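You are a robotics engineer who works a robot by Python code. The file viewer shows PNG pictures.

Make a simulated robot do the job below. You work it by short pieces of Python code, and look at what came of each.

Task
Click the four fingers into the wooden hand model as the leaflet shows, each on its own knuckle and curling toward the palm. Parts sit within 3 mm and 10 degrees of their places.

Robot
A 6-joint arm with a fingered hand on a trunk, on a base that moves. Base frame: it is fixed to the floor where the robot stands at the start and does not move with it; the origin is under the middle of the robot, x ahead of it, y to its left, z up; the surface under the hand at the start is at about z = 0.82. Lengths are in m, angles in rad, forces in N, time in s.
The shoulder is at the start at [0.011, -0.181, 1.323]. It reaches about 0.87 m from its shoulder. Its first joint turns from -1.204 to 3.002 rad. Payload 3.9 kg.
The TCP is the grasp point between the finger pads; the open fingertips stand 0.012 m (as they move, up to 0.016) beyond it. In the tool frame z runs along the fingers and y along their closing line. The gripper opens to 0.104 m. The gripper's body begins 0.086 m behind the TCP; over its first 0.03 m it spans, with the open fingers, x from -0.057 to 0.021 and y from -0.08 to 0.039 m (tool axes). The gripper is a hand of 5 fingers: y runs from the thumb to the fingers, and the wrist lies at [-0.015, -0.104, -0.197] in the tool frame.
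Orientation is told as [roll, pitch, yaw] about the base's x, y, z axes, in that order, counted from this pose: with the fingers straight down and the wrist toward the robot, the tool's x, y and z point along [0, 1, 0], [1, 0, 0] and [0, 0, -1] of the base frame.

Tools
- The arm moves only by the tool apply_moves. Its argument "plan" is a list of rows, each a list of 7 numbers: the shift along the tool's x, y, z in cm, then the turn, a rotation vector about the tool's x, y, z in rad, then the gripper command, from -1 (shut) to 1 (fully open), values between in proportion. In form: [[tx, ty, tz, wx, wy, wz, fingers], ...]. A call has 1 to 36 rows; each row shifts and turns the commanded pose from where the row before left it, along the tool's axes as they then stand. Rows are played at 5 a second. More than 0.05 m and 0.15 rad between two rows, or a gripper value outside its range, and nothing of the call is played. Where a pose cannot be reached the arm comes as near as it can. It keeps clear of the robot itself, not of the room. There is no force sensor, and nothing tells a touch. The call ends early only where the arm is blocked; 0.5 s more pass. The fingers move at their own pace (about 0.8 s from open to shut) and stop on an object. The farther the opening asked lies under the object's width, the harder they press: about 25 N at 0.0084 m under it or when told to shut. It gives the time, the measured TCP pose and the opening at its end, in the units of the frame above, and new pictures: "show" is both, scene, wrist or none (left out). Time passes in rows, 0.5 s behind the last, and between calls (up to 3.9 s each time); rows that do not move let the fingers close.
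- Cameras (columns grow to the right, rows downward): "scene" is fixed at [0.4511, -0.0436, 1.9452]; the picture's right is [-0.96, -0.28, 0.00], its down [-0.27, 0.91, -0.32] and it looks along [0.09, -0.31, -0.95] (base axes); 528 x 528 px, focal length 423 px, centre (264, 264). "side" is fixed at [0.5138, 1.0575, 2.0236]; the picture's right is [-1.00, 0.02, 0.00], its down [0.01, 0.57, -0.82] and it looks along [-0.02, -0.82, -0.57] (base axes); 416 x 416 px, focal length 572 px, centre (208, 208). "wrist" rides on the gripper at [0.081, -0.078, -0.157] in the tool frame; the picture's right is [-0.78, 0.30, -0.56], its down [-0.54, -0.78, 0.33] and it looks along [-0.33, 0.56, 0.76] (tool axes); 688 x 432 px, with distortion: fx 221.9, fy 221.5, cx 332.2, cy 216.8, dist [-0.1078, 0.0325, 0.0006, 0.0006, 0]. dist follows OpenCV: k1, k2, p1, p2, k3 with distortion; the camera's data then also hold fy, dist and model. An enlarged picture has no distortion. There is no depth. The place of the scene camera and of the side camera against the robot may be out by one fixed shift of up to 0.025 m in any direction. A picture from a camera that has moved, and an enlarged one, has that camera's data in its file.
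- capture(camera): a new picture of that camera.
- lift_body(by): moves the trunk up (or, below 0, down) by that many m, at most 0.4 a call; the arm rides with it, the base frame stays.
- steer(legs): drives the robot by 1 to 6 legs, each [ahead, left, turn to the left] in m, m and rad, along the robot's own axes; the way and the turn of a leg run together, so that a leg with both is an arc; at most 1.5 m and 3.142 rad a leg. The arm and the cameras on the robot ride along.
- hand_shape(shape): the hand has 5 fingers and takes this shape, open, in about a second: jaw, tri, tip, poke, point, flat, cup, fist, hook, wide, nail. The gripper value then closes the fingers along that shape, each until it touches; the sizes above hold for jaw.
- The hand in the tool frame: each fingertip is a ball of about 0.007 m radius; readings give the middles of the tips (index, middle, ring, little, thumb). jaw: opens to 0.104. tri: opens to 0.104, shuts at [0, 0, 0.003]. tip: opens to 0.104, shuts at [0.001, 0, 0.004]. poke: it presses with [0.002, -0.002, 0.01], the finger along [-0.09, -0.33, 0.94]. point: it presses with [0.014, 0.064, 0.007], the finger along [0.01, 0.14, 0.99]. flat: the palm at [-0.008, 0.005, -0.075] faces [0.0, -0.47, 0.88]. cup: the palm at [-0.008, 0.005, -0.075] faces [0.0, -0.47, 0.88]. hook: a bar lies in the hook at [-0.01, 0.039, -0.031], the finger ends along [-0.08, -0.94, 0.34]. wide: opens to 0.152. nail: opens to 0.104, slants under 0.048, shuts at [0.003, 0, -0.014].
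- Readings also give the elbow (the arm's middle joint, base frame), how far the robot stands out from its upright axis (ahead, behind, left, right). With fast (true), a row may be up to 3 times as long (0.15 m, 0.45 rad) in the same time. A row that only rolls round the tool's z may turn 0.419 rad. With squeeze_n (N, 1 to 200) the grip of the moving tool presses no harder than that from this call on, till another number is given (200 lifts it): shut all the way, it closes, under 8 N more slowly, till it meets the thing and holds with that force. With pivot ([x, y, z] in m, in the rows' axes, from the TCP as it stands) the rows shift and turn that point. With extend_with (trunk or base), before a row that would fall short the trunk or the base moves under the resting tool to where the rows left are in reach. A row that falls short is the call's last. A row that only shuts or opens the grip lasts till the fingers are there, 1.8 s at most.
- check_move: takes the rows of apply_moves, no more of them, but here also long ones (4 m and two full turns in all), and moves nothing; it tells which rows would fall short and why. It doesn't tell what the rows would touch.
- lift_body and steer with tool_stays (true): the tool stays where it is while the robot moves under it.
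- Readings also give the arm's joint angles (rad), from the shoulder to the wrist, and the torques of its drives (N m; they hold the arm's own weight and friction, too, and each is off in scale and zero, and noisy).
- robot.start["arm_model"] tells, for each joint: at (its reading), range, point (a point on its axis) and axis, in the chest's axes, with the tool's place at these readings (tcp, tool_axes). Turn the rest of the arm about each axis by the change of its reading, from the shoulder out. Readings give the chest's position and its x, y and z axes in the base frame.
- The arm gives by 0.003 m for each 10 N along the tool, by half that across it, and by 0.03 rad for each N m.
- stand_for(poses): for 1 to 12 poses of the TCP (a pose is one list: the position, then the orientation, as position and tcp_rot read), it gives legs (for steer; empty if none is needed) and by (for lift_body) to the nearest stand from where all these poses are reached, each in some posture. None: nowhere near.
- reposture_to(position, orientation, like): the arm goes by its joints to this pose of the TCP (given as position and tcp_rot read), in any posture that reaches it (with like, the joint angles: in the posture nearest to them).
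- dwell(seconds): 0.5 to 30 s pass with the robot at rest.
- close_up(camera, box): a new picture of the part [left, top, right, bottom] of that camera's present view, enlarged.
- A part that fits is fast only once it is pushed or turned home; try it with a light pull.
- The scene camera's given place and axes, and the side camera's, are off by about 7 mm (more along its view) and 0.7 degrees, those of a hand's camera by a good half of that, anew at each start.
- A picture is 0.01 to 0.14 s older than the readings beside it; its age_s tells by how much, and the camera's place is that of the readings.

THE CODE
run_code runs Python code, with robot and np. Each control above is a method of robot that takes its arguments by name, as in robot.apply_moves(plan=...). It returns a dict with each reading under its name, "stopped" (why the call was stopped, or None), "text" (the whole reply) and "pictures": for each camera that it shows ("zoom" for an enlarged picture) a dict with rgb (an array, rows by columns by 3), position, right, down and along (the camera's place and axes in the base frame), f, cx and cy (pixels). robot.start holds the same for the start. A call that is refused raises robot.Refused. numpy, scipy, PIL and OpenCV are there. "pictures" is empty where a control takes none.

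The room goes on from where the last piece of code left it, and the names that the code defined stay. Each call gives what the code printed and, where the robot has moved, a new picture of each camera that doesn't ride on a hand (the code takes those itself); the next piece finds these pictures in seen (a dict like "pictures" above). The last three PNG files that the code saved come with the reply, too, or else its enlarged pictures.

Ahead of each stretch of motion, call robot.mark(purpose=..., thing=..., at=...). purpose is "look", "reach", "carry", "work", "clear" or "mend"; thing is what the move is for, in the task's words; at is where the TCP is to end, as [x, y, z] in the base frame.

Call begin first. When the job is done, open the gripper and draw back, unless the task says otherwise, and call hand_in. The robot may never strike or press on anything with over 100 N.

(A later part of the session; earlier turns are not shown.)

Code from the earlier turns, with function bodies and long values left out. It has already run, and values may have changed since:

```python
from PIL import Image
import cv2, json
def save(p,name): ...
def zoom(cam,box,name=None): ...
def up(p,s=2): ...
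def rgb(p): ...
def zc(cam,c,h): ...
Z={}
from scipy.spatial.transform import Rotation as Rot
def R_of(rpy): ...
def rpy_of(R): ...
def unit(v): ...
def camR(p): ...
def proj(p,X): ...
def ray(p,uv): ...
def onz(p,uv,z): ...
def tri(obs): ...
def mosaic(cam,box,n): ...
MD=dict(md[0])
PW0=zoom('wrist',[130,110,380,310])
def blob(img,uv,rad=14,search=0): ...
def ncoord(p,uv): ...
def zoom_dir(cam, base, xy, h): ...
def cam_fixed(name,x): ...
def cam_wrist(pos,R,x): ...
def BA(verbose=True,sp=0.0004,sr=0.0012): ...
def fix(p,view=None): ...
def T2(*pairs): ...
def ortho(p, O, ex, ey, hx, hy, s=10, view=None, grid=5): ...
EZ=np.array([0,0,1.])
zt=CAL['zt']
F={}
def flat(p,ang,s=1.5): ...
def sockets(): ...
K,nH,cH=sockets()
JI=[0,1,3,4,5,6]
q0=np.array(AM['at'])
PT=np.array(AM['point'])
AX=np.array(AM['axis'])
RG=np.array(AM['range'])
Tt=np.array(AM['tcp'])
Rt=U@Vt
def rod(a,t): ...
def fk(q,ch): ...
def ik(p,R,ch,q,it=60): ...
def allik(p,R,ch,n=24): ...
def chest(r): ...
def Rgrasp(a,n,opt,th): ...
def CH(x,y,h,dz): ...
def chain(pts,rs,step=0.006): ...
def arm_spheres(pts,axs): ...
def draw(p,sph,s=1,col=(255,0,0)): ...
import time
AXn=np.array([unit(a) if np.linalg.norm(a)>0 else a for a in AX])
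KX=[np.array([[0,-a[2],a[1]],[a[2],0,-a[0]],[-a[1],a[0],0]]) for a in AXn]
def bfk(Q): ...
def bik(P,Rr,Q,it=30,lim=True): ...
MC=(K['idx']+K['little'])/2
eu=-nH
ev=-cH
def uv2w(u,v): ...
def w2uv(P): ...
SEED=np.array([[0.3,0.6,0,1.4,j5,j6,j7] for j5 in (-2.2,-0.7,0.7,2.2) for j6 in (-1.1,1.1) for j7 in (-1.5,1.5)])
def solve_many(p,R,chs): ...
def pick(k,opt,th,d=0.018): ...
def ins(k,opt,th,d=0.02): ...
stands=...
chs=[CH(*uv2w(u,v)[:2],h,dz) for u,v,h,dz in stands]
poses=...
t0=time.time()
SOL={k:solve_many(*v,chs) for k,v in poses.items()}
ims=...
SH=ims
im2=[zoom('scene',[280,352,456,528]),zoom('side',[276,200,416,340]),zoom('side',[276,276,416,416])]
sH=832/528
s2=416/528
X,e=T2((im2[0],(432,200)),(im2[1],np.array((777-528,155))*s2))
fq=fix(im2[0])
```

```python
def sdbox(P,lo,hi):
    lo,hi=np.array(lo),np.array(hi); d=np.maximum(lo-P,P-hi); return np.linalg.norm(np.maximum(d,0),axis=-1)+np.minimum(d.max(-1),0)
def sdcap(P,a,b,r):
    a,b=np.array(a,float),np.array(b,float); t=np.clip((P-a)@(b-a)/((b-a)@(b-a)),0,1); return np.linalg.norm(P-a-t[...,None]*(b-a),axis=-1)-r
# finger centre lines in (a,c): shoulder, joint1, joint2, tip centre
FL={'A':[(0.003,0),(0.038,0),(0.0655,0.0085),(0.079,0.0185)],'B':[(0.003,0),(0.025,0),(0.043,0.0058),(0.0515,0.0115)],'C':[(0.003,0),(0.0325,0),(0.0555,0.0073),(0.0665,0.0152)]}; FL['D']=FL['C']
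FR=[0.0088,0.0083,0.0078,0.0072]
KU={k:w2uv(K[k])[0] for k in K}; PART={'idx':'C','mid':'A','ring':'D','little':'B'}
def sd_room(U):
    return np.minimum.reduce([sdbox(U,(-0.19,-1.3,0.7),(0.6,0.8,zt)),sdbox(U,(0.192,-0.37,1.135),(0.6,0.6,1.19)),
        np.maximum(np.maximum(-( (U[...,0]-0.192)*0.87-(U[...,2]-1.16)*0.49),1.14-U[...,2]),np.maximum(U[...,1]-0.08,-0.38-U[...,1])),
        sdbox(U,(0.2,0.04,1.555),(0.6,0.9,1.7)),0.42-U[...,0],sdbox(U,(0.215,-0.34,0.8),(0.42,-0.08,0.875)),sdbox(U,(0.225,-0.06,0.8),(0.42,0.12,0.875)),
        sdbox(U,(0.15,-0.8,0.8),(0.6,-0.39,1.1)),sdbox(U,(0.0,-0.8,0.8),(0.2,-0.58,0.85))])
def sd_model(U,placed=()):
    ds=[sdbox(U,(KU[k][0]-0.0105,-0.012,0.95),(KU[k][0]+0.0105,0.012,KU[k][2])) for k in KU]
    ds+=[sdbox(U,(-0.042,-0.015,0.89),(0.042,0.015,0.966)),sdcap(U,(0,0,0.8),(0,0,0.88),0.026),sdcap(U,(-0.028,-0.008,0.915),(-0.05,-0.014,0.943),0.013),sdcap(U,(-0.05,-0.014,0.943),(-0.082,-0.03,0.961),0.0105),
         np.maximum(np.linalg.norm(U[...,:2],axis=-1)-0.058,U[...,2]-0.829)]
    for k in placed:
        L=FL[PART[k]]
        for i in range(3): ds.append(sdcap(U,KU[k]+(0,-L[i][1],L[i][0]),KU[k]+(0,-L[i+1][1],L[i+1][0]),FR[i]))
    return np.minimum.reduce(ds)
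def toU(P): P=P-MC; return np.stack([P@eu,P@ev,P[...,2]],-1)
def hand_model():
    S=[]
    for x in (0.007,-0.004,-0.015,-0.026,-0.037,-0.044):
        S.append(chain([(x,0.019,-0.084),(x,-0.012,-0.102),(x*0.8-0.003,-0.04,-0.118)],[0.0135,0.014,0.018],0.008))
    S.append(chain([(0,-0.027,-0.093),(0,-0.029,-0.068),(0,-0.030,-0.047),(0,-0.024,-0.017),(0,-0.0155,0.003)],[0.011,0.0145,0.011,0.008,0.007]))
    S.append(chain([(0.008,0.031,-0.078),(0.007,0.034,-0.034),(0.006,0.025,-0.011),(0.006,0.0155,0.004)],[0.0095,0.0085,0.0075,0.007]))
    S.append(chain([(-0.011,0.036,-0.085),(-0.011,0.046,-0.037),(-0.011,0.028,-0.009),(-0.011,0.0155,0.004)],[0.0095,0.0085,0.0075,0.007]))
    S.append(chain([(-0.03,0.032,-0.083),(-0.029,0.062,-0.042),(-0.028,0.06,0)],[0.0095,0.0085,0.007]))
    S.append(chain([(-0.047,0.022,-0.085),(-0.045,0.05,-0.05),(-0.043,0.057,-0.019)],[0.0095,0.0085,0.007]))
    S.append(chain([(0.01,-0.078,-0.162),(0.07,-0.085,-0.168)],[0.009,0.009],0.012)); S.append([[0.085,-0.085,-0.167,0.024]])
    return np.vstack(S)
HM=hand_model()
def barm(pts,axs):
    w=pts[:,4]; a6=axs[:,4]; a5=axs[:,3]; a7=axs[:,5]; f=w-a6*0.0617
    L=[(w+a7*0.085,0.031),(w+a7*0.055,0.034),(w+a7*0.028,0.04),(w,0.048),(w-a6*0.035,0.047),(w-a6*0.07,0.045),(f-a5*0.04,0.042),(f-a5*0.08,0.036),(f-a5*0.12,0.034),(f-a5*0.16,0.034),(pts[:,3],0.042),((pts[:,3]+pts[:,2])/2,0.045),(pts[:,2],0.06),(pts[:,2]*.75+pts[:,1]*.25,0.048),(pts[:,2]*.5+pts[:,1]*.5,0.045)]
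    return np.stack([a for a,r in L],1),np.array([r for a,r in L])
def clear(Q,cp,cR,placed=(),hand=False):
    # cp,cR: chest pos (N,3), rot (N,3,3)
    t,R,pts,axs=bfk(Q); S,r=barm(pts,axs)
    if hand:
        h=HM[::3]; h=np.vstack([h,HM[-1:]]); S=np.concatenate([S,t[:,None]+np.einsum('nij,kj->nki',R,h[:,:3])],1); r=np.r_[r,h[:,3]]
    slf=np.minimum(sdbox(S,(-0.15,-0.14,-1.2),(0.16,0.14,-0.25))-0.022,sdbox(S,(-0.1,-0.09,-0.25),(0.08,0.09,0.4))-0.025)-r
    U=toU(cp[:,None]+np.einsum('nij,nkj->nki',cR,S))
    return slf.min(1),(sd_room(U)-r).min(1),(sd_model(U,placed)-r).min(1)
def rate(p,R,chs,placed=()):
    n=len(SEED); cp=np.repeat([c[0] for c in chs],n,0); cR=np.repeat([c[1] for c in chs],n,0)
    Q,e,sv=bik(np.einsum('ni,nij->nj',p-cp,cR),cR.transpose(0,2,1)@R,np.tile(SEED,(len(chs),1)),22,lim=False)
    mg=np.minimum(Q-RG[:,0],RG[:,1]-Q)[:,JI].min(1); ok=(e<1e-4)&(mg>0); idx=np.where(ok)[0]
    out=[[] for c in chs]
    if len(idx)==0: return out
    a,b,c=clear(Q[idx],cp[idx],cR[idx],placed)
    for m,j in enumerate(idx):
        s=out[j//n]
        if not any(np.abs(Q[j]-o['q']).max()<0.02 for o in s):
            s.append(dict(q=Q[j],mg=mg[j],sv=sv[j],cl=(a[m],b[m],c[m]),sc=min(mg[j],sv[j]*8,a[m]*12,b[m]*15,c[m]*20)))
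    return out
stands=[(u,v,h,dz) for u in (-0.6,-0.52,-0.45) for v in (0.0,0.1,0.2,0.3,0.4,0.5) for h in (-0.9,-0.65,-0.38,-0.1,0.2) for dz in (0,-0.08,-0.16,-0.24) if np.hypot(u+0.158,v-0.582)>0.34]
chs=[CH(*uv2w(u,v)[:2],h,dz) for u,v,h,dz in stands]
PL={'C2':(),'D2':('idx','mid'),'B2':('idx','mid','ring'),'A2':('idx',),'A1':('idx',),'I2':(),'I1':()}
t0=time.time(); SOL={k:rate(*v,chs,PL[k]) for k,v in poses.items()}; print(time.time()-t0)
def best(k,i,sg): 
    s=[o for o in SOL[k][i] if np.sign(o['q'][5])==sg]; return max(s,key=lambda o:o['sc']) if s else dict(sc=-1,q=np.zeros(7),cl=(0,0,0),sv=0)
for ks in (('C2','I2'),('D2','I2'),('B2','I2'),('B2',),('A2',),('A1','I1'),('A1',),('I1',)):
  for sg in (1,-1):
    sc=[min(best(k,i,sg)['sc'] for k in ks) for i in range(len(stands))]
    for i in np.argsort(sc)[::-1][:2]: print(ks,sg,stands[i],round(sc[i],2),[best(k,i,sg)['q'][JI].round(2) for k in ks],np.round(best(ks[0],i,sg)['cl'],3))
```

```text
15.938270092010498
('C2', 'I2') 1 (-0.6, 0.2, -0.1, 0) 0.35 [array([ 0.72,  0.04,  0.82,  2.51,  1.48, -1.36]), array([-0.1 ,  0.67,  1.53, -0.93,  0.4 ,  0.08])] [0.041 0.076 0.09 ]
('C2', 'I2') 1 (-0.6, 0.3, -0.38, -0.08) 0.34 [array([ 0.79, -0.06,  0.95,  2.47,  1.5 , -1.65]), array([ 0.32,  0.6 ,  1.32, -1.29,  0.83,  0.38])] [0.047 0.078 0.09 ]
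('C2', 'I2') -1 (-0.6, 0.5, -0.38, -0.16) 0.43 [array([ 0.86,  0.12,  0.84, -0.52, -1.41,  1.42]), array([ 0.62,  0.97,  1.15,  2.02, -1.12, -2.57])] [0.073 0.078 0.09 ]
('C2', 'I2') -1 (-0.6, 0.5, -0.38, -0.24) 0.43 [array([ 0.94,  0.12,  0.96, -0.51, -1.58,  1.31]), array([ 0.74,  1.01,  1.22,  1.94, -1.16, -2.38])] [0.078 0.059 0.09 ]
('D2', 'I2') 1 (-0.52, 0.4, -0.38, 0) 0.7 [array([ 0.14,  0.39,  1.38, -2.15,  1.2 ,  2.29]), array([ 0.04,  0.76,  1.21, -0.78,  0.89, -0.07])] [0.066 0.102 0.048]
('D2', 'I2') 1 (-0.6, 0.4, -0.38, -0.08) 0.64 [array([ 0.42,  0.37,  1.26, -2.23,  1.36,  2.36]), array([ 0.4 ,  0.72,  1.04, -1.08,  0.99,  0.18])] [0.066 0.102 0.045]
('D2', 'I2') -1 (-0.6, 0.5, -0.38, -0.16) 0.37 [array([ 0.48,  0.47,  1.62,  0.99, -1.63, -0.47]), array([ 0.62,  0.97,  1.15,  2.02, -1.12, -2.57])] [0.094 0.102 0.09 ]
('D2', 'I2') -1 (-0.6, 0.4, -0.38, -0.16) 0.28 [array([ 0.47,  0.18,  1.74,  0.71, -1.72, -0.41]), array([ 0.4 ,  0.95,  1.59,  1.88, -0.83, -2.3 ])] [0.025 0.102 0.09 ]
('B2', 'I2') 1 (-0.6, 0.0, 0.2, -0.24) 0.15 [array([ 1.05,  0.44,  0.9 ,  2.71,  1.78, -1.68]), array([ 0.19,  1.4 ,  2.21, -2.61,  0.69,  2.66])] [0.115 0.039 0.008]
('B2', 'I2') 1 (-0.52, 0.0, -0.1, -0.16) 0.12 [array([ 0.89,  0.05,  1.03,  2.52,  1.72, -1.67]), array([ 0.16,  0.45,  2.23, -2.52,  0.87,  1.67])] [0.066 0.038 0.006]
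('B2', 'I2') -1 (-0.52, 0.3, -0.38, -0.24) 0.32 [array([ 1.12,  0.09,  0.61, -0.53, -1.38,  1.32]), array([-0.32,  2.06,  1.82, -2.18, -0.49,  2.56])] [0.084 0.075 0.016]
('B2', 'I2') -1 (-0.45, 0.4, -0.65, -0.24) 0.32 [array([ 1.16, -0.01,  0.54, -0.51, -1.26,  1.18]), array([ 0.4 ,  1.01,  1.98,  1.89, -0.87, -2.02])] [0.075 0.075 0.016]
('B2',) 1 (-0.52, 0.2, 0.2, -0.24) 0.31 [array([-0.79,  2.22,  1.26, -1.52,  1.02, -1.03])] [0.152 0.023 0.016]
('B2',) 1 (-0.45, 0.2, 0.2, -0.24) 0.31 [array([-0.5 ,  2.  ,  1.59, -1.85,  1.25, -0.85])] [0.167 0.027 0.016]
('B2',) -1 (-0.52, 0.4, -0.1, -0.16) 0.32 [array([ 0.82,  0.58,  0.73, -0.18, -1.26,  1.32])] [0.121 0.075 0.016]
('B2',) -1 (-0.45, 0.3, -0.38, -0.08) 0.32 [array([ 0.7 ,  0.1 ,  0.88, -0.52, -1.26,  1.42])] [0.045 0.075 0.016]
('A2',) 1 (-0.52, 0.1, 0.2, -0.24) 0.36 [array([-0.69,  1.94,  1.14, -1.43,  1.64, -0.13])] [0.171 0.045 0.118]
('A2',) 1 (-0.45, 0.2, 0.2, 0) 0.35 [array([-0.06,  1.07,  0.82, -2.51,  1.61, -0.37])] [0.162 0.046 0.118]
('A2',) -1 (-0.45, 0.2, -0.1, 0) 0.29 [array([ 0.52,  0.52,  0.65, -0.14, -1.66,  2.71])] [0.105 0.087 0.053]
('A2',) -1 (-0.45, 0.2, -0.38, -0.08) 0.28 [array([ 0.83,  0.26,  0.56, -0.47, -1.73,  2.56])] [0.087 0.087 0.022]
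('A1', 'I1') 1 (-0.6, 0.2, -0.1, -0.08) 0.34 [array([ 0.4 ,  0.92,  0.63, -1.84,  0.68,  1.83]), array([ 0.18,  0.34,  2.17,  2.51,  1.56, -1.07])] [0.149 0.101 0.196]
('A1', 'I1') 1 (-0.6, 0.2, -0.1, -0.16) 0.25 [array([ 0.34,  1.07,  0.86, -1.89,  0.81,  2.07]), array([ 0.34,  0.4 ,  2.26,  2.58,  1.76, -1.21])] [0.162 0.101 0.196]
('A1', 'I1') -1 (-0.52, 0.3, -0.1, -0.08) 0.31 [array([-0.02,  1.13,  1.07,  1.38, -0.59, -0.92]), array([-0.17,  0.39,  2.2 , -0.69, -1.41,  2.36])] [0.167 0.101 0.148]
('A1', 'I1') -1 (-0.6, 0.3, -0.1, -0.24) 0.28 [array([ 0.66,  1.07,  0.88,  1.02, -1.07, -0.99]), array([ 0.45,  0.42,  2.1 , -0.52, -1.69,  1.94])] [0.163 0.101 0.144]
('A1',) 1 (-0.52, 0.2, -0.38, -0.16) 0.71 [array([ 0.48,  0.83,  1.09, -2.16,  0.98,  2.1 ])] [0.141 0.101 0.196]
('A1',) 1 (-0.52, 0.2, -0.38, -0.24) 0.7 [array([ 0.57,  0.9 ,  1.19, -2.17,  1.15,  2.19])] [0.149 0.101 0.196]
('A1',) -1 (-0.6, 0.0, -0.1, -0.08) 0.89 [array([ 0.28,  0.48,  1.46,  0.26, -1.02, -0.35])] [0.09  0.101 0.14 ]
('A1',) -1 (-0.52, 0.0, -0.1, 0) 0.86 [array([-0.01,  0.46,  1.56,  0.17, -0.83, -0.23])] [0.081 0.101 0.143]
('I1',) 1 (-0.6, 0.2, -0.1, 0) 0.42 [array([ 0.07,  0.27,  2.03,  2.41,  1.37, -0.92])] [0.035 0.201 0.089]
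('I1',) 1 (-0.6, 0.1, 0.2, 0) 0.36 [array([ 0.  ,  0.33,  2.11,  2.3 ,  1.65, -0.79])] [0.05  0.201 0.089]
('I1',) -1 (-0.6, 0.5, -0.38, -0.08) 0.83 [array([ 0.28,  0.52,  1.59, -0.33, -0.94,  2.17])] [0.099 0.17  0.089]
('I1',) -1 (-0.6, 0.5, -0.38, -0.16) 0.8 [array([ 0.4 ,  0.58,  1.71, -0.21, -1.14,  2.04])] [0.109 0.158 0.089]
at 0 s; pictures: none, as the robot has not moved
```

```python
poses.update({'A2':pick('A',2,25),'A1':pick('A',1,20),'I1':ins('mid',1,20),'I2':ins('idx',2,10),'I2l':ins('little',2,10),'I2m':ins('mid',2,25)})
PL.update(I2l=(),I2m=())
XY=[(u,v,h) for u in (-0.56,-0.52,-0.48,-0.45) for v in (0.2,0.25,0.3,0.35,0.4) for h in (-0.55,-0.42,-0.3,-0.18,-0.05) if np.hypot(u+0.158,v-0.582)>0.335]
DZ=(0.02,-0.04,-0.1,-0.16,-0.22)
stands=[(u,v,h,dz) for u,v,h in XY for dz in DZ]
chs=[CH(*uv2w(u,v)[:2],h,dz) for u,v,h,dz in stands]
SOL={k:rate(*v,chs,PL[k]) for k,v in poses.items()}
def bst(k,i): 
    s=SOL[k][i]; return max(s,key=lambda o:o['sc']) if s else dict(sc=-1,q=np.zeros(7),cl=(0,0,0),sv=0)
SCo={k:np.array([bst(k,i)['sc'] for i in range(len(stands))]).reshape(len(XY),len(DZ)) for k in poses}
for ks in (('C2','D2','B2','I2','I2l','A1','I1'),('C2','D2','B2','I2','I2l','A2','I2m'),('C2','D2','B2','I2','I2l')):
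    sc=np.min([SCo[k].max(1) for k in ks],0)
    for i in np.argsort(sc)[::-1][:3]:
        print(XY[i],round(sc[i],2))
        for k in ks:
            j=SCo[k][i].argmax(); print('   ',k,SCo[k][i].round(2),bst(k,i*len(DZ)+j)['q'][JI].round(2))
```

```text
(-0.56, 0.3, -0.18) 0.23
    C2 [0.23 0.23 0.22 0.08 0.14] [ 0.51  0.14  1.1   2.61  1.46 -1.49]
    D2 [0.54 0.39 0.25 0.14 0.13] [ 0.12  0.35  1.37 -2.26  1.06  2.46]
    B2 [-1.   -1.   -1.    0.13  0.32] [ 1.12  0.3   0.51 -0.45 -1.31  1.38]
    I2 [ 0.38 -1.   -1.   -1.   -1.  ] [-0.41  0.86  1.65 -0.24  0.44 -0.48]
    I2l [ 0.75  0.53  0.35 -1.   -1.  ] [-0.09  0.72  1.33 -0.68  0.62 -0.17]
    A1 [-1.   -1.   -1.    0.29  0.33] [ 0.64  1.03  0.94  1.07 -1.14 -0.97]
    I1 [0.32 0.24 0.29 0.34 0.33] [ 0.17  0.24  2.13 -0.7  -1.38  2.09]
(-0.56, 0.25, -0.05) 0.2
    C2 [ 0.22  0.2   0.12 -0.01  0.05] [ 0.46  0.18  1.17  2.64  1.56 -1.41]
    D2 [0.37 0.22 0.08 0.15 0.15] [ 0.05  0.38  1.45 -2.3   1.    2.63]
    B2 [-1.   -1.    0.2   0.19  0.18] [ 0.9   0.35  0.5  -0.43 -1.19  1.59]
    I2 [ 0.32 -1.   -1.   -1.   -1.  ] [-0.68  1.35  1.68 -2.25 -0.55  1.97]
    I2l [ 0.41  0.23 -1.   -1.   -1.  ] [-0.32  0.79  1.57 -0.29  0.36 -0.46]
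    A1 [-1.    0.32  0.38  0.3  -1.  ] [ 0.16  1.1   0.62 -1.42  0.74  1.71]
    I1 [0.39 0.25 0.27 0.32 0.27] [-0.17  0.53  2.12  2.47  1.39 -0.59]
(-0.52, 0.35, -0.3) 0.17
    C2 [0.07 0.12 0.19 0.1  0.09] [ 0.45  0.15  1.58  2.65  1.77 -1.79]
    D2 [0.64 0.48 0.34 0.21 0.1 ] [ 0.07  0.36  1.42 -2.21  1.11  2.36]
    B2 [-1.   -1.   -1.    0.31  0.32] [ 1.06  0.26  0.63 -0.42 -1.33  1.29]
    I2 [ 0.51  0.17 -1.   -1.   -1.  ] [-0.36  0.86  1.55 -0.39  0.62 -0.36]
    I2l [ 0.76  0.64  0.39  0.06 -1.  ] [-0.03  0.71  1.26 -0.75  0.77 -0.14]
    A1 [-1.   -1.   -1.   -1.    0.17] [ 0.98  0.89  0.61  0.92 -1.2  -1.26]
    I1 [0.28 0.33 0.4  0.32 0.26] [-0.01  0.26  2.09 -0.67 -1.17  2.21]
(-0.56, 0.2, -0.05) 0.11
    C2 [0.09 0.08 0.13 0.04 0.07] [ 0.53  0.09  1.48  2.53  1.88 -1.6 ]
    D2 [ 0.34  0.2   0.09 -0.8  -0.64] [ 0.1   0.25  1.45 -2.45  1.03  2.66]
    B2 [-1.   -1.    0.11  0.03  0.  ] [ 0.89  0.27  0.55 -0.48 -1.25  1.64]
    I2 [ 0.34 -1.   -1.   -1.   -1.  ] [-0.53  1.17  1.78 -2.42 -0.31  1.99]
    I2l [ 0.47  0.25  0.04 -1.   -1.  ] [-0.24  0.67  1.58 -0.62  0.32 -0.23]
    A2 [-1.   -1.   -1.    0.09  0.15] [ 1.    0.6   0.51 -0.42 -1.86  2.52]
    I2m [ 0.25 -1.   -1.   -1.   -1.  ] [-0.48  0.99  2.06  0.57 -0.17 -1.01]
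(-0.56, 0.2, -0.18) 0.08
    C2 [0.19 0.07 0.1  0.13 0.12] [ 0.65 -0.21  0.58 -0.86 -1.33  2.07]
    D2 [-0.09 -0.    0.07  0.15  0.06] [ 0.32  0.17  1.81 -2.55  1.58  2.85]
    B2 [-1.   -1.   -0.57  0.15  0.13] [ 1.05  0.14  0.47 -0.57 -1.29  1.58]
    I2 [ 0.48  0.33  0.18 -1.   -1.  ] [-0.28  0.61  1.7  -0.91  0.37 -0.02]
    I2l [0.57 0.48 0.41 0.36 0.34] [-0.04  0.53  1.46 -1.06  0.51  0.06]
    A2 [-1.   -1.   -1.   -1.    0.08] [ 1.24  0.6   0.38  2.57  1.8  -0.81]
    I2m [ 0.46  0.4   0.31  0.1  -1.  ] [-0.14  0.77  1.67 -1.42  0.49  0.8 ]
(-0.52, 0.25, -0.18) 0.06
    C2 [-0.27 -0.27 -0.19 -0.06  0.06] [ 0.61 -0.22  1.5  -0.91 -1.9   1.4 ]
    D2 [ 0.32  0.31  0.18  0.06 -1.  ] [ 0.02  0.24  1.53 -2.41  1.08  2.55]
    B2 [-1.    0.19  0.2   0.2   0.18] [ 0.83  0.23  0.88 -0.45 -1.44  1.44]
    I2 [ 0.28 -1.   -1.   -1.   -1.  ] [-0.53  0.79  1.86 -0.23  0.3  -0.59]
    I2l [ 0.61  0.38  0.11 -1.   -1.  ] [-0.23  0.68  1.56 -0.71  0.46 -0.17]
    A2 [-1.   -1.   -1.    0.12  0.08] [ 0.99  0.7   0.53  2.74  1.75 -0.81]
    I2m [ 0.3 -1.  -1.  -1.  -1. ] [-0.43  0.98  1.78 -0.8   0.3   0.31]
(-0.56, 0.3, -0.18) 0.23
    C2 [0.23 0.23 0.22 0.08 0.14] [ 0.51  0.14  1.1   2.61  1.46 -1.49]
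    D2 [0.54 0.39 0.25 0.14 0.13] [ 0.12  0.35  1.37 -2.26  1.06  2.46]
    B2 [-1.   -1.   -1.    0.13  0.32] [ 1.12  0.3   0.51 -0.45 -1.31  1.38]
    I2 [ 0.38 -1.   -1.   -1.   -1.  ] [-0.41  0.86  1.65 -0.24  0.44 -0.48]
    I2l [ 0.75  0.53  0.35 -1.   -1.  ] [-0.09  0.72  1.33 -0.68  0.62 -0.17]
(-0.56, 0.25, -0.05) 0.2
    C2 [ 0.22  0.2   0.12 -0.01  0.05] [ 0.46  0.18  1.17  2.64  1.56 -1.41]
    D2 [0.37 0.22 0.08 0.15 0.15] [ 0.05  0.38  1.45 -2.3   1.    2.63]
    B2 [-1.   -1.    0.2   0.19  0.18] [ 0.9   0.35  0.5  -0.43 -1.19  1.59]
    I2 [ 0.32 -1.   -1.   -1.   -1.  ] [-0.68  1.35  1.68 -2.25 -0.55  1.97]
    I2l [ 0.41  0.23 -1.   -1.   -1.  ] [-0.32  0.79  1.57 -0.29  0.36 -0.46]
(-0.52, 0.4, -0.18) 0.19
    C2 [0.01 0.05 0.14 0.19 0.06] [ 0.44  0.17  1.58 -0.5  -1.81  1.45]
    D2 [0.73 0.55 0.41 0.29 0.29] [-0.1   0.44  1.79  0.86 -1.14 -0.43]
    B2 [-1.   -1.   -1.    0.32  0.32] [ 0.95  0.47  0.56 -0.29 -1.18  1.31]
    I2 [ 0.2 -1.  -1.  -1.  -1. ] [-0.79  1.5   1.38 -2.43 -0.9   2.31]
    I2l [ 0.45  0.18 -1.   -1.   -1.  ] [-0.27  0.93  1.25 -0.25  0.77 -0.41]
at 0 s; pictures: none, as the robot has not moved
```

```python
XY=[(u,v,h) for u in (-0.59,-0.565,-0.54) for v in (0.28,0.31,0.34,0.37) for h in (-0.36,-0.28,-0.2,-0.12)]
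DZ=(0.025,-0.02,-0.07,-0.12,-0.17,-0.22,-0.27)
stands=[(u,v,h,dz) for u,v,h in XY for dz in DZ]
chs=[CH(*uv2w(u,v)[:2],h,dz) for u,v,h,dz in stands]
poses['C2']=pick('C',2,5); poses['B2']=pick('B',2,5); poses['I2']=ins('idx',2,5); poses['I2r']=ins('ring',2,5); PL['I2r']=()
ks=('C2','I2','A1','I1','D2','I2r','B2','I2l')
SOL={k:rate(*poses[k],chs,PL[k]) for k in ks}
SCo={k:np.array([bst(k,i)['sc'] for i in range(len(stands))]).reshape(len(XY),len(DZ)) for k in ks}
sc=np.min([SCo[k].max(1) for k in ks],0)
for i in np.argsort(sc)[::-1][:5]:
    print(XY[i],round(sc[i],2))
    for k in ks:
        j=SCo[k][i].argmax(); o=bst(k,i*len(DZ)+j); print('   ',k,SCo[k][i].round(2),o['q'][JI].round(2),round(o['sv'],3),np.round(o['cl'],3))
```

```text
(-0.565, 0.28, -0.12) 0.24
    C2 [ 0.24  0.22  0.22  0.11  0.15  0.06 -1.  ] [ 0.58  0.16  0.99  2.63  1.51 -1.49] 0.081 [0.032 0.066 0.092]
    I2 [ 0.3   0.26 -1.   -1.   -1.   -1.   -1.  ] [-0.48  0.83  1.71  0.05  0.42 -0.85] 0.037 [0.139 0.149 0.068]
    A1 [-1.   -1.    0.15  0.32  0.34  0.34  0.32] [ 0.37  1.1   1.02  1.21 -0.96 -0.88] 0.043 [0.164 0.104 0.157]
    I1 [0.35 0.26 0.3  0.36 0.35 0.31 0.3 ] [ 0.06  0.25  2.09 -0.77 -1.33  2.24] 0.108 [0.03  0.133 0.086]
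    D2 [0.49 0.37 0.25 0.14 0.22 0.15 0.03] [ 0.1   0.36  1.37 -2.27  1.02  2.51] 0.105 [0.057 0.102 0.039]
    I2r [ 0.56  0.27  0.14 -1.   -1.   -1.   -1.  ] [-0.27  0.75  1.5  -0.32  0.5  -0.52] 0.07 [0.13  0.121 0.043]
    B2 [-1.   -1.   -1.   -1.   -0.66  0.23  0.3 ] [ 1.23  0.33  0.46 -0.49 -1.45  1.32] 0.037 [0.11  0.072 0.023]
    I2l [ 0.65  0.45  0.16 -1.   -1.   -1.   -1.  ] [-0.17  0.74  1.39 -0.55  0.53 -0.26] 0.082 [0.129 0.122 0.038]
(-0.54, 0.28, -0.12) 0.23
    C2 [ 0.23  0.22  0.16  0.04  0.04  0.02 -1.  ] [ 0.47  0.16  1.15  2.63  1.58 -1.51] 0.1 [0.019 0.066 0.092]
    I2 [ 0.33 -1.   -1.   -1.   -1.   -1.   -1.  ] [-0.6   1.24  1.64 -2.53 -0.59  2.11] 0.051 [0.174 0.178 0.068]
    A1 [-1.    0.    0.33  0.37  0.34  0.27  0.19] [ 0.17  1.11  1.06  1.31 -0.81 -0.88] 0.046 [0.165 0.104 0.157]
    I1 [0.36 0.25 0.29 0.34 0.27 0.22 0.21] [-0.2   0.56  2.12  2.5   1.33 -0.58] 0.097 [0.1   0.195 0.086]
    D2 [0.45 0.33 0.21 0.1  0.19 0.13 0.  ] [ 0.02  0.37  1.47 -2.27  1.01  2.55] 0.105 [0.06  0.102 0.038]
    I2r [ 0.42  0.31 -1.   -1.   -1.   -1.   -1.  ] [-0.39  0.79  1.62 -0.13  0.45 -0.68] 0.052 [0.135 0.129 0.043]
    B2 [-1.   -1.   -1.    0.28  0.42  0.38  0.37] [ 0.97  0.33  0.64 -0.43 -1.4   1.39] 0.055 [0.101 0.072 0.021]
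    I2l [ 0.54  0.25 -1.   -1.   -1.   -1.   -1.  ] [-0.28  0.78  1.5  -0.41  0.47 -0.37] 0.067 [0.133 0.126 0.038]
(-0.54, 0.31, -0.2) 0.22
    C2 [ 0.21  0.22  0.22  0.1   0.09  0.08 -1.  ] [ 0.51  0.16  1.41  2.63  1.78 -1.72] 0.125 [0.023 0.072 0.092]
    I2 [ 0.42  0.28 -1.   -1.   -1.   -1.   -1.  ] [-0.45  0.82  1.64 -0.13  0.52 -0.68] 0.053 [0.138 0.14  0.068]
    A1 [-1.   -1.   -1.    0.24  0.33  0.34  0.33] [ 0.56  1.07  1.    1.14 -1.12 -0.95] 0.042 [0.162 0.104 0.154]
    I1 [0.31 0.26 0.3  0.35 0.31 0.27 0.25] [ 0.03  0.25  2.13 -0.72 -1.28  2.2 ] 0.102 [0.029 0.133 0.086]
    D2 [ 0.55  0.43  0.31  0.2   0.19  0.12 -1.  ] [ 0.07  0.36  1.41 -2.25  1.05  2.45] 0.108 [0.056 0.102 0.041]
    I2r [ 0.65  0.4   0.2  -1.   -1.   -1.   -1.  ] [-0.24  0.74  1.45 -0.42  0.6  -0.44] 0.081 [0.129 0.118 0.043]
    B2 [-1.   -1.   -1.   -1.    0.19  0.33  0.39] [ 1.18  0.3   0.57 -0.47 -1.47  1.26] 0.048 [0.106 0.072 0.025]
    I2l [ 0.73  0.55  0.29 -1.   -1.   -1.   -1.  ] [-0.13  0.73  1.36 -0.63  0.63 -0.21] 0.092 [0.128 0.121 0.038]
(-0.54, 0.34, -0.2) 0.19
    C2 [ 0.19  0.17  0.16  0.11  0.12  0.08 -1.  ] [ 0.49  0.2   1.11  2.67  1.5  -1.58] 0.097 [0.029 0.068 0.092]
    I2 [ 0.37  0.22 -1.   -1.   -1.   -1.   -1.  ] [-0.47  0.89  1.59 -0.02  0.59 -0.73] 0.046 [0.146 0.143 0.068]
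    A1 [-1.   -1.   -1.   -1.    0.05  0.2   0.23] [ 0.87  1.04  0.78  1.01 -1.27 -1.11] 0.028 [0.162 0.104 0.136]
    I1 [0.3  0.44 0.49 0.38 0.3  0.25 0.24] [-0.1   0.38  2.03 -0.7  -1.18  2.43] 0.106 [0.062 0.145 0.086]
    D2 [0.59 0.46 0.41 0.43 0.33 0.23 0.21] [ 0.05  0.42  1.39 -2.16  1.04  2.41] 0.106 [0.072 0.102 0.042]
    I2r [ 0.58  0.34  0.12 -1.   -1.   -1.   -1.  ] [-0.24  0.79  1.39 -0.34  0.66 -0.48] 0.073 [0.135 0.119 0.043]
    B2 [-1.   -1.   -1.   -1.   -0.74  0.23  0.3 ] [ 1.22  0.34  0.48 -0.46 -1.41  1.24] 0.038 [0.111 0.072 0.029]
    I2l [ 0.66  0.5   0.2  -1.   -1.   -1.   -1.  ] [-0.13  0.78  1.29 -0.55  0.69 -0.25] 0.083 [0.133 0.122 0.038]
(-0.54, 0.31, -0.28) 0.18
    C2 [0.13 0.09 0.11 0.16 0.18 0.14 0.05] [ 0.66 -0.16  1.25 -0.8  -1.78  1.42] 0.125 [0.015 0.057 0.093]
    I2 [ 0.71  0.46  0.2  -1.   -1.   -1.   -1.  ] [-0.27  0.71  1.53 -0.52  0.61 -0.4 ] 0.089 [0.125 0.126 0.068]
    A1 [-1.   -1.   -1.    0.11  0.3   0.35  0.36] [ 0.86  0.92  0.94  0.92 -1.3  -1.  ] 0.045 [0.153 0.104 0.146]
    I1 [ 0.34  0.25  0.14  0.03 -0.19  0.11  0.12] [-0.09  0.43  2.03  2.52  1.13 -0.74] 0.108 [0.073 0.195 0.086]
    D2 [0.41 0.51 0.39 0.29 0.19 0.1  0.02] [ 0.13  0.3   1.51 -2.32  1.21  2.5 ] 0.123 [0.043 0.102 0.039]
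    I2r [ 0.83  0.71  0.49  0.25 -1.   -1.   -1.  ] [-0.09  0.65  1.36 -0.69  0.69 -0.27] 0.104 [0.114 0.113 0.043]
    B2 [-1.   -1.   -1.   -1.   -1.   -0.7   0.19] [ 1.31  0.2   0.31 -0.54 -1.35  1.32] 0.023 [0.1   0.072 0.028]
    I2l [ 0.77  0.76  0.62  0.47  0.36  0.16 -1.  ] [ 0.01  0.64  1.27 -0.86  0.72 -0.09] 0.099 [0.113 0.119 0.038]
at 0 s; pictures: none, as the robot has not moved
```

```python
stands=[(u,v,h,dz) for u in (-0.52,-0.47,-0.43) for v in (0.0,0.07,0.14,0.21,0.28) for h in (-0.55,-0.38,-0.2,0,0.2,0.4) for dz in (0.02,-0.05,-0.12,-0.19,-0.26)]
chs=[CH(*uv2w(u,v)[:2],h,dz) for u,v,h,dz in stands]
poses['A2']=pick('A',2,10); poses['I2m']=ins('mid',2,10)
SOL={k:rate(*poses[k],chs,PL[k]) for k in ('A2','I2m')}
for sg in (1,-1):
    sc=[best('A2',i,sg)['sc'] for i in range(len(stands))]
    for i in np.argsort(sc)[::-1][:10]:
        o=best('A2',i,sg); j=i//5*5; o2=max([bst('I2m',j+m) for m in range(5)],key=lambda o:o['sc'])
        print(sg,stands[i],round(sc[i],2),o['q'][JI].round(2),round(o['sv'],3),np.round(o['cl'],3),'| ins',round(o2['sc'],2),o2['q'][JI].round(2))
```

```text
1 (-0.43, 0.07, 0.4, 0.02) 0.43 [-0.5   1.16  1.08 -1.97  1.55 -0.1 ] 0.06 [0.169 0.029 0.14 ] | ins 0.01 [-1.14  0.89  2.15 -1.66 -0.82  0.92]
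1 (-0.43, 0.14, 0.4, 0.02) 0.41 [-0.59  1.19  0.91 -1.88  1.43 -0.28] 0.052 [0.171 0.036 0.14 ] | ins -1 [0. 0. 0. 0. 0. 0.]
1 (-0.43, 0.07, 0, -0.26) 0.4 [-0.66  2.12  1.42 -1.22  1.6  -0.11] 0.087 [0.159 0.029 0.14 ] | ins 0.21 [-0.65  0.63  2.11 -2.04 -0.06  1.08]
1 (-0.47, 0.14, 0.4, 0.02) 0.39 [-0.29  1.12  0.69 -2.11  1.52 -0.43] 0.048 [0.166 0.036 0.14 ] | ins -1 [0. 0. 0. 0. 0. 0.]
1 (-0.43, 0.21, 0.2, 0.02) 0.39 [-0.02  1.06  0.63 -2.42  1.55 -0.59] 0.048 [0.161 0.036 0.14 ] | ins -1 [0. 0. 0. 0. 0. 0.]
1 (-0.47, 0.14, 0, -0.26) 0.37 [-0.78  2.12  1.11 -1.19  1.59 -0.37] 0.077 [0.16  0.039 0.14 ] | ins 0.43 [-0.72  1.05  1.98 -1.95 -0.36  1.34]
1 (-0.47, 0.07, 0.4, 0.02) 0.37 [-0.25  1.09  0.89 -2.15  1.64 -0.24] 0.061 [0.164 0.039 0.14 ] | ins 0.04 [-1.11  1.05  2.09 -1.54 -0.89  0.97]
1 (-0.52, 0.0, 0.2, -0.26) 0.36 [-0.76  2.12  1.18 -1.09  1.65 -0.15] 0.082 [0.16  0.032 0.14 ] | ins 0.15 [-0.93  1.92  2.37 -0.84 -1.2   0.9 ]
1 (-0.47, 0.0, 0.2, -0.19) 0.35 [-0.8   2.01  1.37 -1.18  1.5   0.02] 0.073 [0.167 0.026 0.14 ] | ins 0.14 [-0.57  0.69  2.37  2.66  0.47  2.74]
1 (-0.43, 0.21, 0.4, 0.02) 0.35 [-0.54  1.16  0.64 -1.89  1.36 -0.52] 0.043 [0.169 0.031 0.14 ] | ins -1 [0. 0. 0. 0. 0. 0.]
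-1 (-0.43, 0.21, 0, 0.02) 0.31 [ 0.39  0.67  0.67  0.16 -1.68  2.62] 0.038 [0.121 0.075 0.072] | ins -1 [0. 0. 0. 0. 0. 0.]
-1 (-0.43, 0.14, -0.2, 0.02) 0.27 [ 0.61  0.36  0.61 -0.17 -1.74  2.63] 0.046 [0.08  0.075 0.079] | ins 0.36 [-0.56  0.46  2.01 -1.13  0.28  0.01]
-1 (-0.43, 0.28, 0, -0.05) 0.26 [ 0.4   0.83  0.68  0.25 -1.73  2.5 ] 0.033 [0.14  0.075 0.056] | ins -1 [0. 0. 0. 0. 0. 0.]
-1 (-0.47, 0.14, 0, 0.02) 0.25 [ 0.58  0.54  0.53  0.01 -1.7   2.67] 0.031 [0.109 0.074 0.081] | ins 0.43 [-0.72  1.05  1.98 -1.95 -0.36  1.34]
-1 (-0.47, 0.0, 0.2, -0.19) 0.25 [-0.73  2.09  1.78  1.99 -1.41 -2.76] 0.052 [0.162 0.048 0.113] | ins 0.14 [-0.57  0.69  2.37  2.66  0.47  2.74]
-1 (-0.43, 0.07, -0.38, 0.02) 0.24 [ 0.79  0.08  0.4  -0.39 -1.69  2.71] 0.031 [0.061 0.075 0.088] | ins 0.17 [-0.13  0.31  2.35 -2.23  0.83  1.24]
-1 (-0.47, 0.28, 0, -0.26) 0.24 [-0.86  2.05  1.1   1.91 -1.5   2.76] 0.04 [0.165 0.068 0.086] | ins -1 [0. 0. 0. 0. 0. 0.]
-1 (-0.43, 0.0, -0.38, 0.02) 0.22 [ 0.73 -0.04  0.53 -0.43 -1.79  2.78] 0.046 [0.037 0.075 0.103] | ins -1 [0. 0. 0. 0. 0. 0.]
-1 (-0.52, 0.07, 0.2, 0.02) 0.21 [ 0.53  0.62  0.53  0.16 -1.74  2.78] 0.027 [0.118 0.075 0.103] | ins 0.33 [-0.66  0.88  1.96 -1.64 -0.35  0.95]
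-1 (-0.47, 0.0, 0.4, -0.05) 0.2 [-0.44  1.22  1.63  1.28 -1.81 -2.72] 0.036 [0.172 0.06  0.115] | ins 0.35 [-0.79  0.57  2.11 -1.5  -0.45  0.55]
at 0 s; pictures: none, as the robot has not moved
```

```python
XY=[(u,v,h) for u in (-0.53,-0.49,-0.45) for v in (0.05,0.11,0.17,0.23,0.29) for h in (-0.3,-0.15,0,0.15,0.3,0.45)]
DZ=(0.02,-0.08,-0.16,-0.22,-0.28,-0.34,-0.4)
stands=[(u,v,h,dz) for u,v,h in XY for dz in DZ]
chs=[CH(*uv2w(u,v)[:2],h,dz) for u,v,h,dz in stands]
ks=('C2','I2','A2','I2m','D2','B2','I2l')
SOL={k:rate(*poses[k],chs,PL[k]) for k in ks}
SCo={k:np.array([bst(k,i)['sc'] for i in range(len(stands))]).reshape(len(XY),len(DZ)) for k in ks}
for kk in (ks,('A2','I2m','B2','I2l')):
  sc=np.min([SCo[k].max(1) for k in kk],0)
  for i in np.argsort(sc)[::-1][:3]:
    print(XY[i],round(sc[i],2))
    for k in ks:
        j=SCo[k][i].argmax(); o=bst(k,i*len(DZ)+j); print('   ',k,SCo[k][i].round(2),o['q'][JI].round(2),round(o['sv'],3),np.round(o['cl'],3))
```

```text
(-0.53, 0.23, 0) 0.15
    C2 [ 0.2   0.04 -0.1  -1.   -1.   -1.   -1.  ] [ 0.4   0.19  1.27  2.66  1.7  -1.44] 0.113 [0.021 0.064 0.092]
    I2 [ 0.29 -1.   -1.   -1.   -1.   -1.   -1.  ] [-0.86  1.34  1.73 -2.03 -0.75  1.66] 0.042 [0.178 0.178 0.068]
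    A2 [-1.   -1.   -1.    0.08  0.02  0.12  0.18] [-0.97  2.33  0.68  2.18 -1.76  2.5 ] 0.027 [0.146 0.075 0.048]
    I2m [ 0.17 -1.   -1.   -1.   -1.   -1.   -1.  ] [-0.9   1.48  1.72 -1.9  -0.73  1.71] 0.021 [0.182 0.197 0.065]
    D2 [ 0.26  0.   -0.02  0.09  0.16  0.08 -1.  ] [-0.06  0.39  1.58 -2.35  0.97  2.74] 0.103 [0.063 0.102 0.034]
    B2 [-1.    0.15 -0.06 -0.07  0.04 -0.33 -0.62] [ 0.74  0.37  0.73 -0.37 -1.36  1.56] 0.063 [0.095 0.072 0.007]
    I2l [ 0.36 -1.   -1.   -1.   -1.   -1.   -1.  ] [-0.55  1.24  1.64 -2.43 -0.43  2.1 ] 0.045 [0.173 0.156 0.038]
(-0.53, 0.05, 0.3) 0.1
    C2 [ 0.19 -0.11 -1.   -1.   -1.   -1.   -1.  ] [ 0.51  0.15  1.11  2.65  1.82 -1.17] 0.092 [0.022 0.055 0.078]
    I2 [ 0.41 -1.   -1.   -1.   -1.   -1.   -1.  ] [-0.75  0.83  1.96 -1.74 -0.51  0.96] 0.064 [0.1   0.135 0.068]
    A2 [ 0.14  0.03  0.18  0.29  0.03 -1.   -1.  ] [-0.61  1.81  1.09 -1.39  1.72 -0.21] 0.039 [0.177 0.036 0.14 ]
    I2m [ 0.4 -1.  -1.  -1.  -1.  -1.  -1. ] [-0.73  0.91  1.97 -1.52 -0.48  0.88] 0.05 [0.117 0.151 0.065]
    D2 [-1.   -1.16  0.1  -0.28 -0.81 -1.   -1.  ] [ 0.19  0.38  2.02 -2.65  1.51 -2.9 ] 0.107 [0.062 0.03  0.024]
    B2 [-0.48 -0.75 -0.82  0.09  0.11  0.1   0.08] [-0.86  2.46  1.18 -1.21  1.18 -1.05] 0.092 [0.132 0.023 0.032]
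    I2l [ 0.36 -1.   -1.   -1.   -1.   -1.   -1.  ] [-0.6   0.91  1.83 -1.62 -0.38  1.03] 0.045 [0.148 0.145 0.038]
(-0.49, 0.29, -0.15) 0.07
    C2 [ 0.06  0.07 -0.37 -1.   -1.   -1.   -1.  ] [ 0.35  0.18  1.7   2.63  1.93 -1.72] 0.123 [0.017 0.072 0.092]
    I2 [ 0.3 -1.  -1.  -1.  -1.  -1.  -1. ] [-0.84  1.39  1.69 -2.23 -0.77  1.87] 0.038 [0.18  0.178 0.068]
    A2 [-1.   -1.   -1.   -1.    0.09  0.11 -1.  ] [ 1.63  0.84  0.16  2.42  1.88 -1.21] 0.013 [0.151 0.035 0.046]
    I2m [ 0.19 -1.   -1.   -1.   -1.   -1.   -1.  ] [-0.83  1.49  1.69 -2.16 -0.72  1.94] 0.024 [0.182 0.197 0.065]
    D2 [ 0.41  0.13  0.06  0.07  0.   -0.46  0.05] [-0.11  0.39  1.63 -2.27  1.01  2.59] 0.106 [0.064 0.102 0.037]
    B2 [-1.    0.41  0.27  0.23 -0.03 -0.44 -0.73] [ 0.72  0.31  0.8  -0.39 -1.34  1.46] 0.073 [0.083 0.072 0.02 ]
    I2l [ 0.28 -1.   -1.   -1.   -1.   -1.   -1.  ] [-0.49  0.88  1.71 -0.07  0.39 -0.66] 0.035 [0.144 0.137 0.039]
(-0.45, 0.23, -0.15) 0.26
    C2 [-0.61 -0.67 -0.68 -0.34 -1.   -1.   -1.  ] [ 0.49 -0.32  1.7  -1.07 -2.    1.27] 0.135 [-0.029 -0.003  0.093]
    I2 [ 0.31 -1.   -1.   -1.   -1.   -1.   -1.  ] [-0.85  1.25  1.88 -2.21 -0.64  1.66] 0.05 [0.165 0.178 0.068]
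    A2 [-1.    0.17 -1.    0.11  0.22  0.32  0.22] [-0.8   2.24  0.87 -1.16  1.67 -0.69] 0.072 [0.15  0.039 0.138]
    I2m [ 0.3 -1.  -1.  -1.  -1.  -1.  -1. ] [-0.83  1.35  1.88 -2.1  -0.58  1.69] 0.038 [0.174 0.197 0.065]
    D2 [ 0.25  0.12 -1.68 -1.   -0.49 -1.   -1.  ] [-0.18  0.21  1.76 -2.48  1.06  2.64] 0.113 [0.021 0.102 0.036]
    B2 [ 0.26 -0.02 -0.07 -0.24 -0.57 -1.   -1.  ] [ 0.58  0.19  0.74 -0.51 -1.22  1.66] 0.071 [0.037 0.072 0.013]
    I2l [ 0.29 -1.   -1.   -1.   -1.   -1.   -1.  ] [-0.56  1.18  1.82 -2.57 -0.35  2.11] 0.043 [0.17  0.156 0.038]
(-0.49, 0.23, -0.15) 0.18
    C2 [-0.44 -0.4  -0.3  -0.01 -1.   -1.   -1.  ] [ 0.58 -0.26  1.54 -0.98 -1.99  1.34] 0.141 [-0.001  0.009  0.093]
    I2 [ 0.42 -1.   -1.   -1.   -1.   -1.   -1.  ] [-0.67  1.19  1.83 -2.4  -0.5   1.86] 0.052 [0.17  0.178 0.068]
    A2 [-1.   -1.    0.15 -1.    0.05  0.12  0.18] [-0.97  2.37  0.47 -1.02  1.81 -0.93] 0.043 [0.143 0.038 0.078]
    I2m [ 0.34 -1.   -1.   -1.   -1.   -1.   -1.  ] [-0.61  1.25  1.84 -2.4  -0.39  1.98] 0.042 [0.174 0.197 0.065]
    D2 [ 0.26  0.16 -1.48 -1.   -1.   -1.   -1.  ] [-0.07  0.22  1.64 -2.46  1.07  2.62] 0.114 [0.022 0.102 0.037]
    B2 [-0.55  0.18  0.06  0.04 -0.12 -0.53 -0.82] [ 0.71  0.21  0.84 -0.48 -1.4   1.51] 0.08 [0.063 0.072 0.009]
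    I2l [ 0.47 -1.   -1.   -1.   -1.   -1.   -1.  ] [-0.39  0.7   1.73 -0.54  0.34 -0.33] 0.059 [0.124 0.124 0.038]
(-0.45, 0.05, 0.3) 0.17
    C2 [-0.28 -1.   -1.   -1.   -1.   -1.   -1.  ] [ 0.29  0.06  1.46  2.56  1.96 -1.2 ] 0.126 [-0.023  0.056  0.057]
    I2 [ 0.24  0.03 -1.   -1.   -1.   -1.   -1.  ] [-0.91  0.67  2.09 -1.89 -0.54  0.91] 0.074 [0.049 0.133 0.068]
    A2 [ 0.24  0.26 -1.   -1.   -1.   -1.   -1.  ] [-0.4   1.35  1.27 -1.87  1.75 -0.03] 0.037 [0.178 0.041 0.14 ]
    I2m [ 0.26 -1.   -1.   -1.   -1.   -1.   -1.  ] [-0.89  0.76  2.12 -1.64 -0.51  0.8 ] 0.057 [0.065 0.147 0.065]
    D2 [-1.73 -1.    0.04 -0.59 -1.   -1.   -1.  ] [ 0.03  0.21  2.27 -2.82  1.61 -2.92] 0.084 [0.019 0.009 0.025]
    B2 [-0.66 -0.77 -0.4   0.04  0.09  0.17  0.14] [-0.52  2.4   1.55 -1.37  1.35 -0.88] 0.109 [0.131 0.013 0.032]
    I2l [ 0.37 -1.   -1.   -1.   -1.   -1.   -1.  ] [-0.79  0.81  2.   -1.63 -0.48  0.88] 0.055 [0.092 0.138 0.038]
at 0 s; pictures: none, as the robot has not moved
```

```python
def up_(pr,dz): return pr[0]+EZ*dz,pr[1]
def track(o,pr,ch,placed=()):
    Q,e,sv=bik(((pr[0]-ch[0])@ch[1])[None],(ch[1].T@pr[1])[None],o[None],25)
    a,b,c=clear(Q,ch[0][None],ch[1][None],placed); mg=np.minimum(Q-RG[:,0],RG[:,1]-Q)[:,JI].min(1)
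    return Q[0],(min(mg[0],sv[0]*8,a[0]*12,b[0]*15,c[0]*20) if e[0]<1e-4 else -1)
stands=[(u,v,h,dz) for u in (-0.66,-0.62,-0.58,-0.54) for v in (0.28,0.34,0.4,0.46) for h in (-0.55,-0.45,-0.35,-0.25) for dz in (0.0,-0.06,-0.12)]
chs=[CH(*uv2w(u,v)[:2],h,dz) for u,v,h,dz in stands]
poses['C2']=pick('C',2,5); poses['I2']=ins('idx',2,5)
SOL={k:rate(*poses[k],chs,PL[k]) for k in ('C2','I2')}
res=[]
for i in range(len(stands)):
    a=best('C2',i,-1); b=best('I2',i,1)
    if min(a['sc'],b['sc'])<0.15: continue
    qa,sa=track(a['q'],up_(poses['C2'],0.15),chs[i]); qb,sb=track(b['q'],up_(poses['I2'],0.08),chs[i])
    res.append((min(a['sc'],sa,b['sc'],sb),stands[i],a['sc'],sa,b['sc'],sb,a['q'],qa,b['q'],qb))
res.sort(key=lambda r:-r[0])
for r in res[:8]: print(r[1],np.round(r[2:6],2),*[q[JI].round(2) for q in r[6:]])
```

```text
(-0.54, 0.46, -0.45, 0.0) [0.38 0.37 0.58 0.58] [ 0.73 -0.02  0.57 -0.69 -1.16  1.64] [ 0.73 -0.03  1.08 -0.64 -1.57  1.33] [ 0.18  0.73  0.97 -0.76  1.12 -0.22] [ 0.11  0.88  1.2  -0.69  1.   -0.06]
(-0.58, 0.46, -0.35, -0.06) [0.47 0.34 0.53 0.38] [ 0.78  0.07  0.67 -0.6  -1.31  1.56] [ 0.86  0.08  1.03 -0.57 -1.67  1.31] [ 0.1   0.89  1.08 -0.61  1.   -0.15] [ 0.04  1.07  1.27 -0.49  0.88 -0.03]
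(-0.58, 0.46, -0.45, -0.06) [0.33 0.37 0.6  0.62] [ 0.9  -0.02  0.44 -0.68 -1.21  1.61] [ 0.93 -0.03  0.89 -0.64 -1.59  1.32] [ 0.32  0.75  0.97 -0.88  1.11 -0.06] [ 0.33  0.86  1.14 -0.87  1.04  0.14]
(-0.62, 0.46, -0.35, -0.12) [0.32 0.37 0.55 0.5 ] [ 1.    0.07  0.45 -0.61 -1.3   1.56] [ 1.1   0.07  0.77 -0.59 -1.64  1.32] [ 0.32  0.89  1.02 -0.79  1.03  0.04] [ 0.37  1.    1.13 -0.81  1.    0.23]
(-0.62, 0.4, -0.35, -0.12) [0.37 0.31 0.66 0.56] [ 0.98 -0.03  0.5  -0.67 -1.37  1.61] [ 1.08 -0.03  0.8  -0.66 -1.69  1.37] [ 0.22  0.86  1.25 -0.83  0.86  0.12] [ 0.28  0.98  1.35 -0.87  0.83  0.32]
(-0.54, 0.46, -0.45, -0.06) [0.33 0.31 0.6  0.48] [ 0.69 -0.02  0.85 -0.65 -1.35  1.49] [ 0.8  -0.03  1.16 -0.64 -1.69  1.24] [ 0.12  0.84  1.15 -0.71  1.02 -0.09] [ 0.09  1.    1.32 -0.63  0.92  0.05]
(-0.58, 0.46, -0.45, -0.12) [0.37 0.31 0.62 0.59] [ 0.87 -0.03  0.71 -0.65 -1.39  1.47] [ 1.01 -0.03  0.94 -0.64 -1.7   1.25] [ 0.33  0.83  1.11 -0.87  1.05  0.09] [ 0.39  0.93  1.21 -0.9   1.03  0.28]
(-0.58, 0.4, -0.35, -0.06) [0.37 0.3  0.62 0.37] [ 0.77 -0.03  0.7  -0.67 -1.36  1.62] [ 0.85 -0.04  1.05 -0.67 -1.71  1.35] [ 0.01  0.86  1.31 -0.64  0.81 -0.1 ] [-0.04  1.06  1.49 -0.51  0.69  0.  ]
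at 0 s; pictures: none, as the robot has not moved
```

```python
def jpath(qa,qb,ch,placed=(),n=21,show=True):
    Q=qa+(qb-qa)*np.linspace(0,1,n)[:,None]; cp=np.tile(ch[0],(n,1)); cR=np.tile(ch[1],(n,1,1))
    a,b,c=clear(Q,cp,cR,placed,hand=True); t,R,pts,axs=bfk(Q); T=ch[0]+t@ch[1].T
    d=unit(T[-1]-T[0]); dev=np.linalg.norm(np.cross(T-T[0],d),axis=1)
    if show: print('self %.3f room %.3f model %.3f dev %.3f sink %.3f len %.2f dq'%(a.min(),b.min(),c.min(),dev.max(),min(T[0,2],T[-1,2])-T[:,2].min(),np.linalg.norm(np.diff(T,axis=0),axis=1).sum()),(qb-qa)[JI].round(2))
    return toU(T)
def solq(pr,ch,seed):
    q=np.zeros(7); q[JI]=seed if len(seed)==6 else np.array(seed)[JI]; q,s=track(q,pr,ch); return q,s
S1=(-0.55,0.45,-0.42,0.0); ch=CH(*uv2w(*S1[:2])[:2],*S1[2:])
qC,s=solq(poses['C2'],ch,[0.73,-0.02,0.57,-0.69,-1.16,1.64]); print(qC,s)
qI,s=solq(poses['I2'],ch,[0.18,0.73,0.97,-0.76,1.12,-0.22]); print(qI,s)
for h in (0.1,0.15,0.2):
    qa,s=solq(up_(poses['C2'],h),ch,qC); print(h,s); T=jpath(q0,qa,ch); print(T[::4])
    qb,s=solq(up_(poses['I2'],0.06),ch,qI); T=jpath(qa,qb,ch); print(T[::4])
print(uv2w(*S1[:2]))
Image.fromarray(up(zoom('scene',[130,330,328,528]),1.5)).save('a.png')
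```

```text
[ 0.7462 -0.0096  0.      0.5345 -0.692  -1.1644  1.6698] 0.3918788093434475
[ 0.1416  0.7439  0.      0.9999 -0.7247  1.0782 -0.2302] 0.593586360071651
0.1 0.3860232366061513
self 0.033 room 0.062 model -0.013 dev 0.424 sink 0.000 len 1.30 dq [ 0.64 -2.08 -1.34  1.02 -2.29  3.67]
[[-0.2109  0.1751  1.186 ]
 [-0.0852  0.2071  1.3619]
 [-0.0462  0.0243  1.4914]
 [-0.0353 -0.1679  1.3675]
 [ 0.0099 -0.1375  1.1071]
 [ 0.0375  0.1094  0.9249]]
self 0.029 room 0.053 model -0.019 dev 0.140 sink 0.005 len 0.37 dq [-0.62  0.87  0.24 -0.03  2.44 -1.54]
[[ 0.0375  0.1094  0.9249]
 [ 0.0603  0.0094  0.9251]
 [ 0.0671 -0.0578  0.9563]
 [ 0.0587 -0.0789  1.0015]
 [ 0.0292 -0.054   1.042 ]
 [-0.0323 -0.      1.0675]]
0.15 0.38483023114073805
self 0.040 room 0.069 model 0.016 dev 0.424 sink 0.000 len 1.29 dq [ 0.68 -2.08 -1.23  1.03 -2.4   3.59]
[[-0.2109  0.1751  1.186 ]
 [-0.091   0.2175  1.3674]
 [-0.0602  0.0404  1.5099]
 [-0.052  -0.1554  1.3985]
 [-0.0005 -0.1321  1.1475]
 [ 0.0375  0.1094  0.9749]]
self 0.035 room 0.047 model -0.003 dev 0.138 sink 0.008 len 0.36 dq [-0.65  0.88  0.13 -0.04  2.56 -1.46]
[[ 0.0375  0.1094  0.9749]
 [ 0.0631  0.0072  0.9681]
 [ 0.0717 -0.0597  0.991 ]
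 [ 0.0639 -0.079   1.0256]
 [ 0.0331 -0.0528  1.0538]
 [-0.0323 -0.      1.0675]]
0.2 0.3266965464818614
self 0.052 room 0.072 model 0.048 dev 0.430 sink 0.000 len 1.28 dq [ 0.73 -2.09 -1.16  1.02 -2.51  3.52]
[[-0.2109  0.1751  1.186 ]
 [-0.0952  0.2244  1.3748]
 [-0.074   0.05    1.5291]
 [-0.0696 -0.1487  1.4274]
 [-0.0108 -0.1293  1.1855]
 [ 0.0375  0.1094  1.0249]]
self 0.043 room 0.038 model 0.024 dev 0.137 sink 0.015 len 0.35 dq [-0.71  0.88  0.05 -0.03  2.66 -1.38]
[[ 0.0375  0.1094  1.0249]
 [ 0.066   0.0044  1.0103]
 [ 0.0763 -0.0633  1.0247]
 [ 0.0693 -0.0812  1.0491]
 [ 0.0372 -0.0531  1.0652]
 [-0.0323 -0.      1.0675]]
[0.1899 0.3624 0.    ]
at 0 s; pictures: a.png
```

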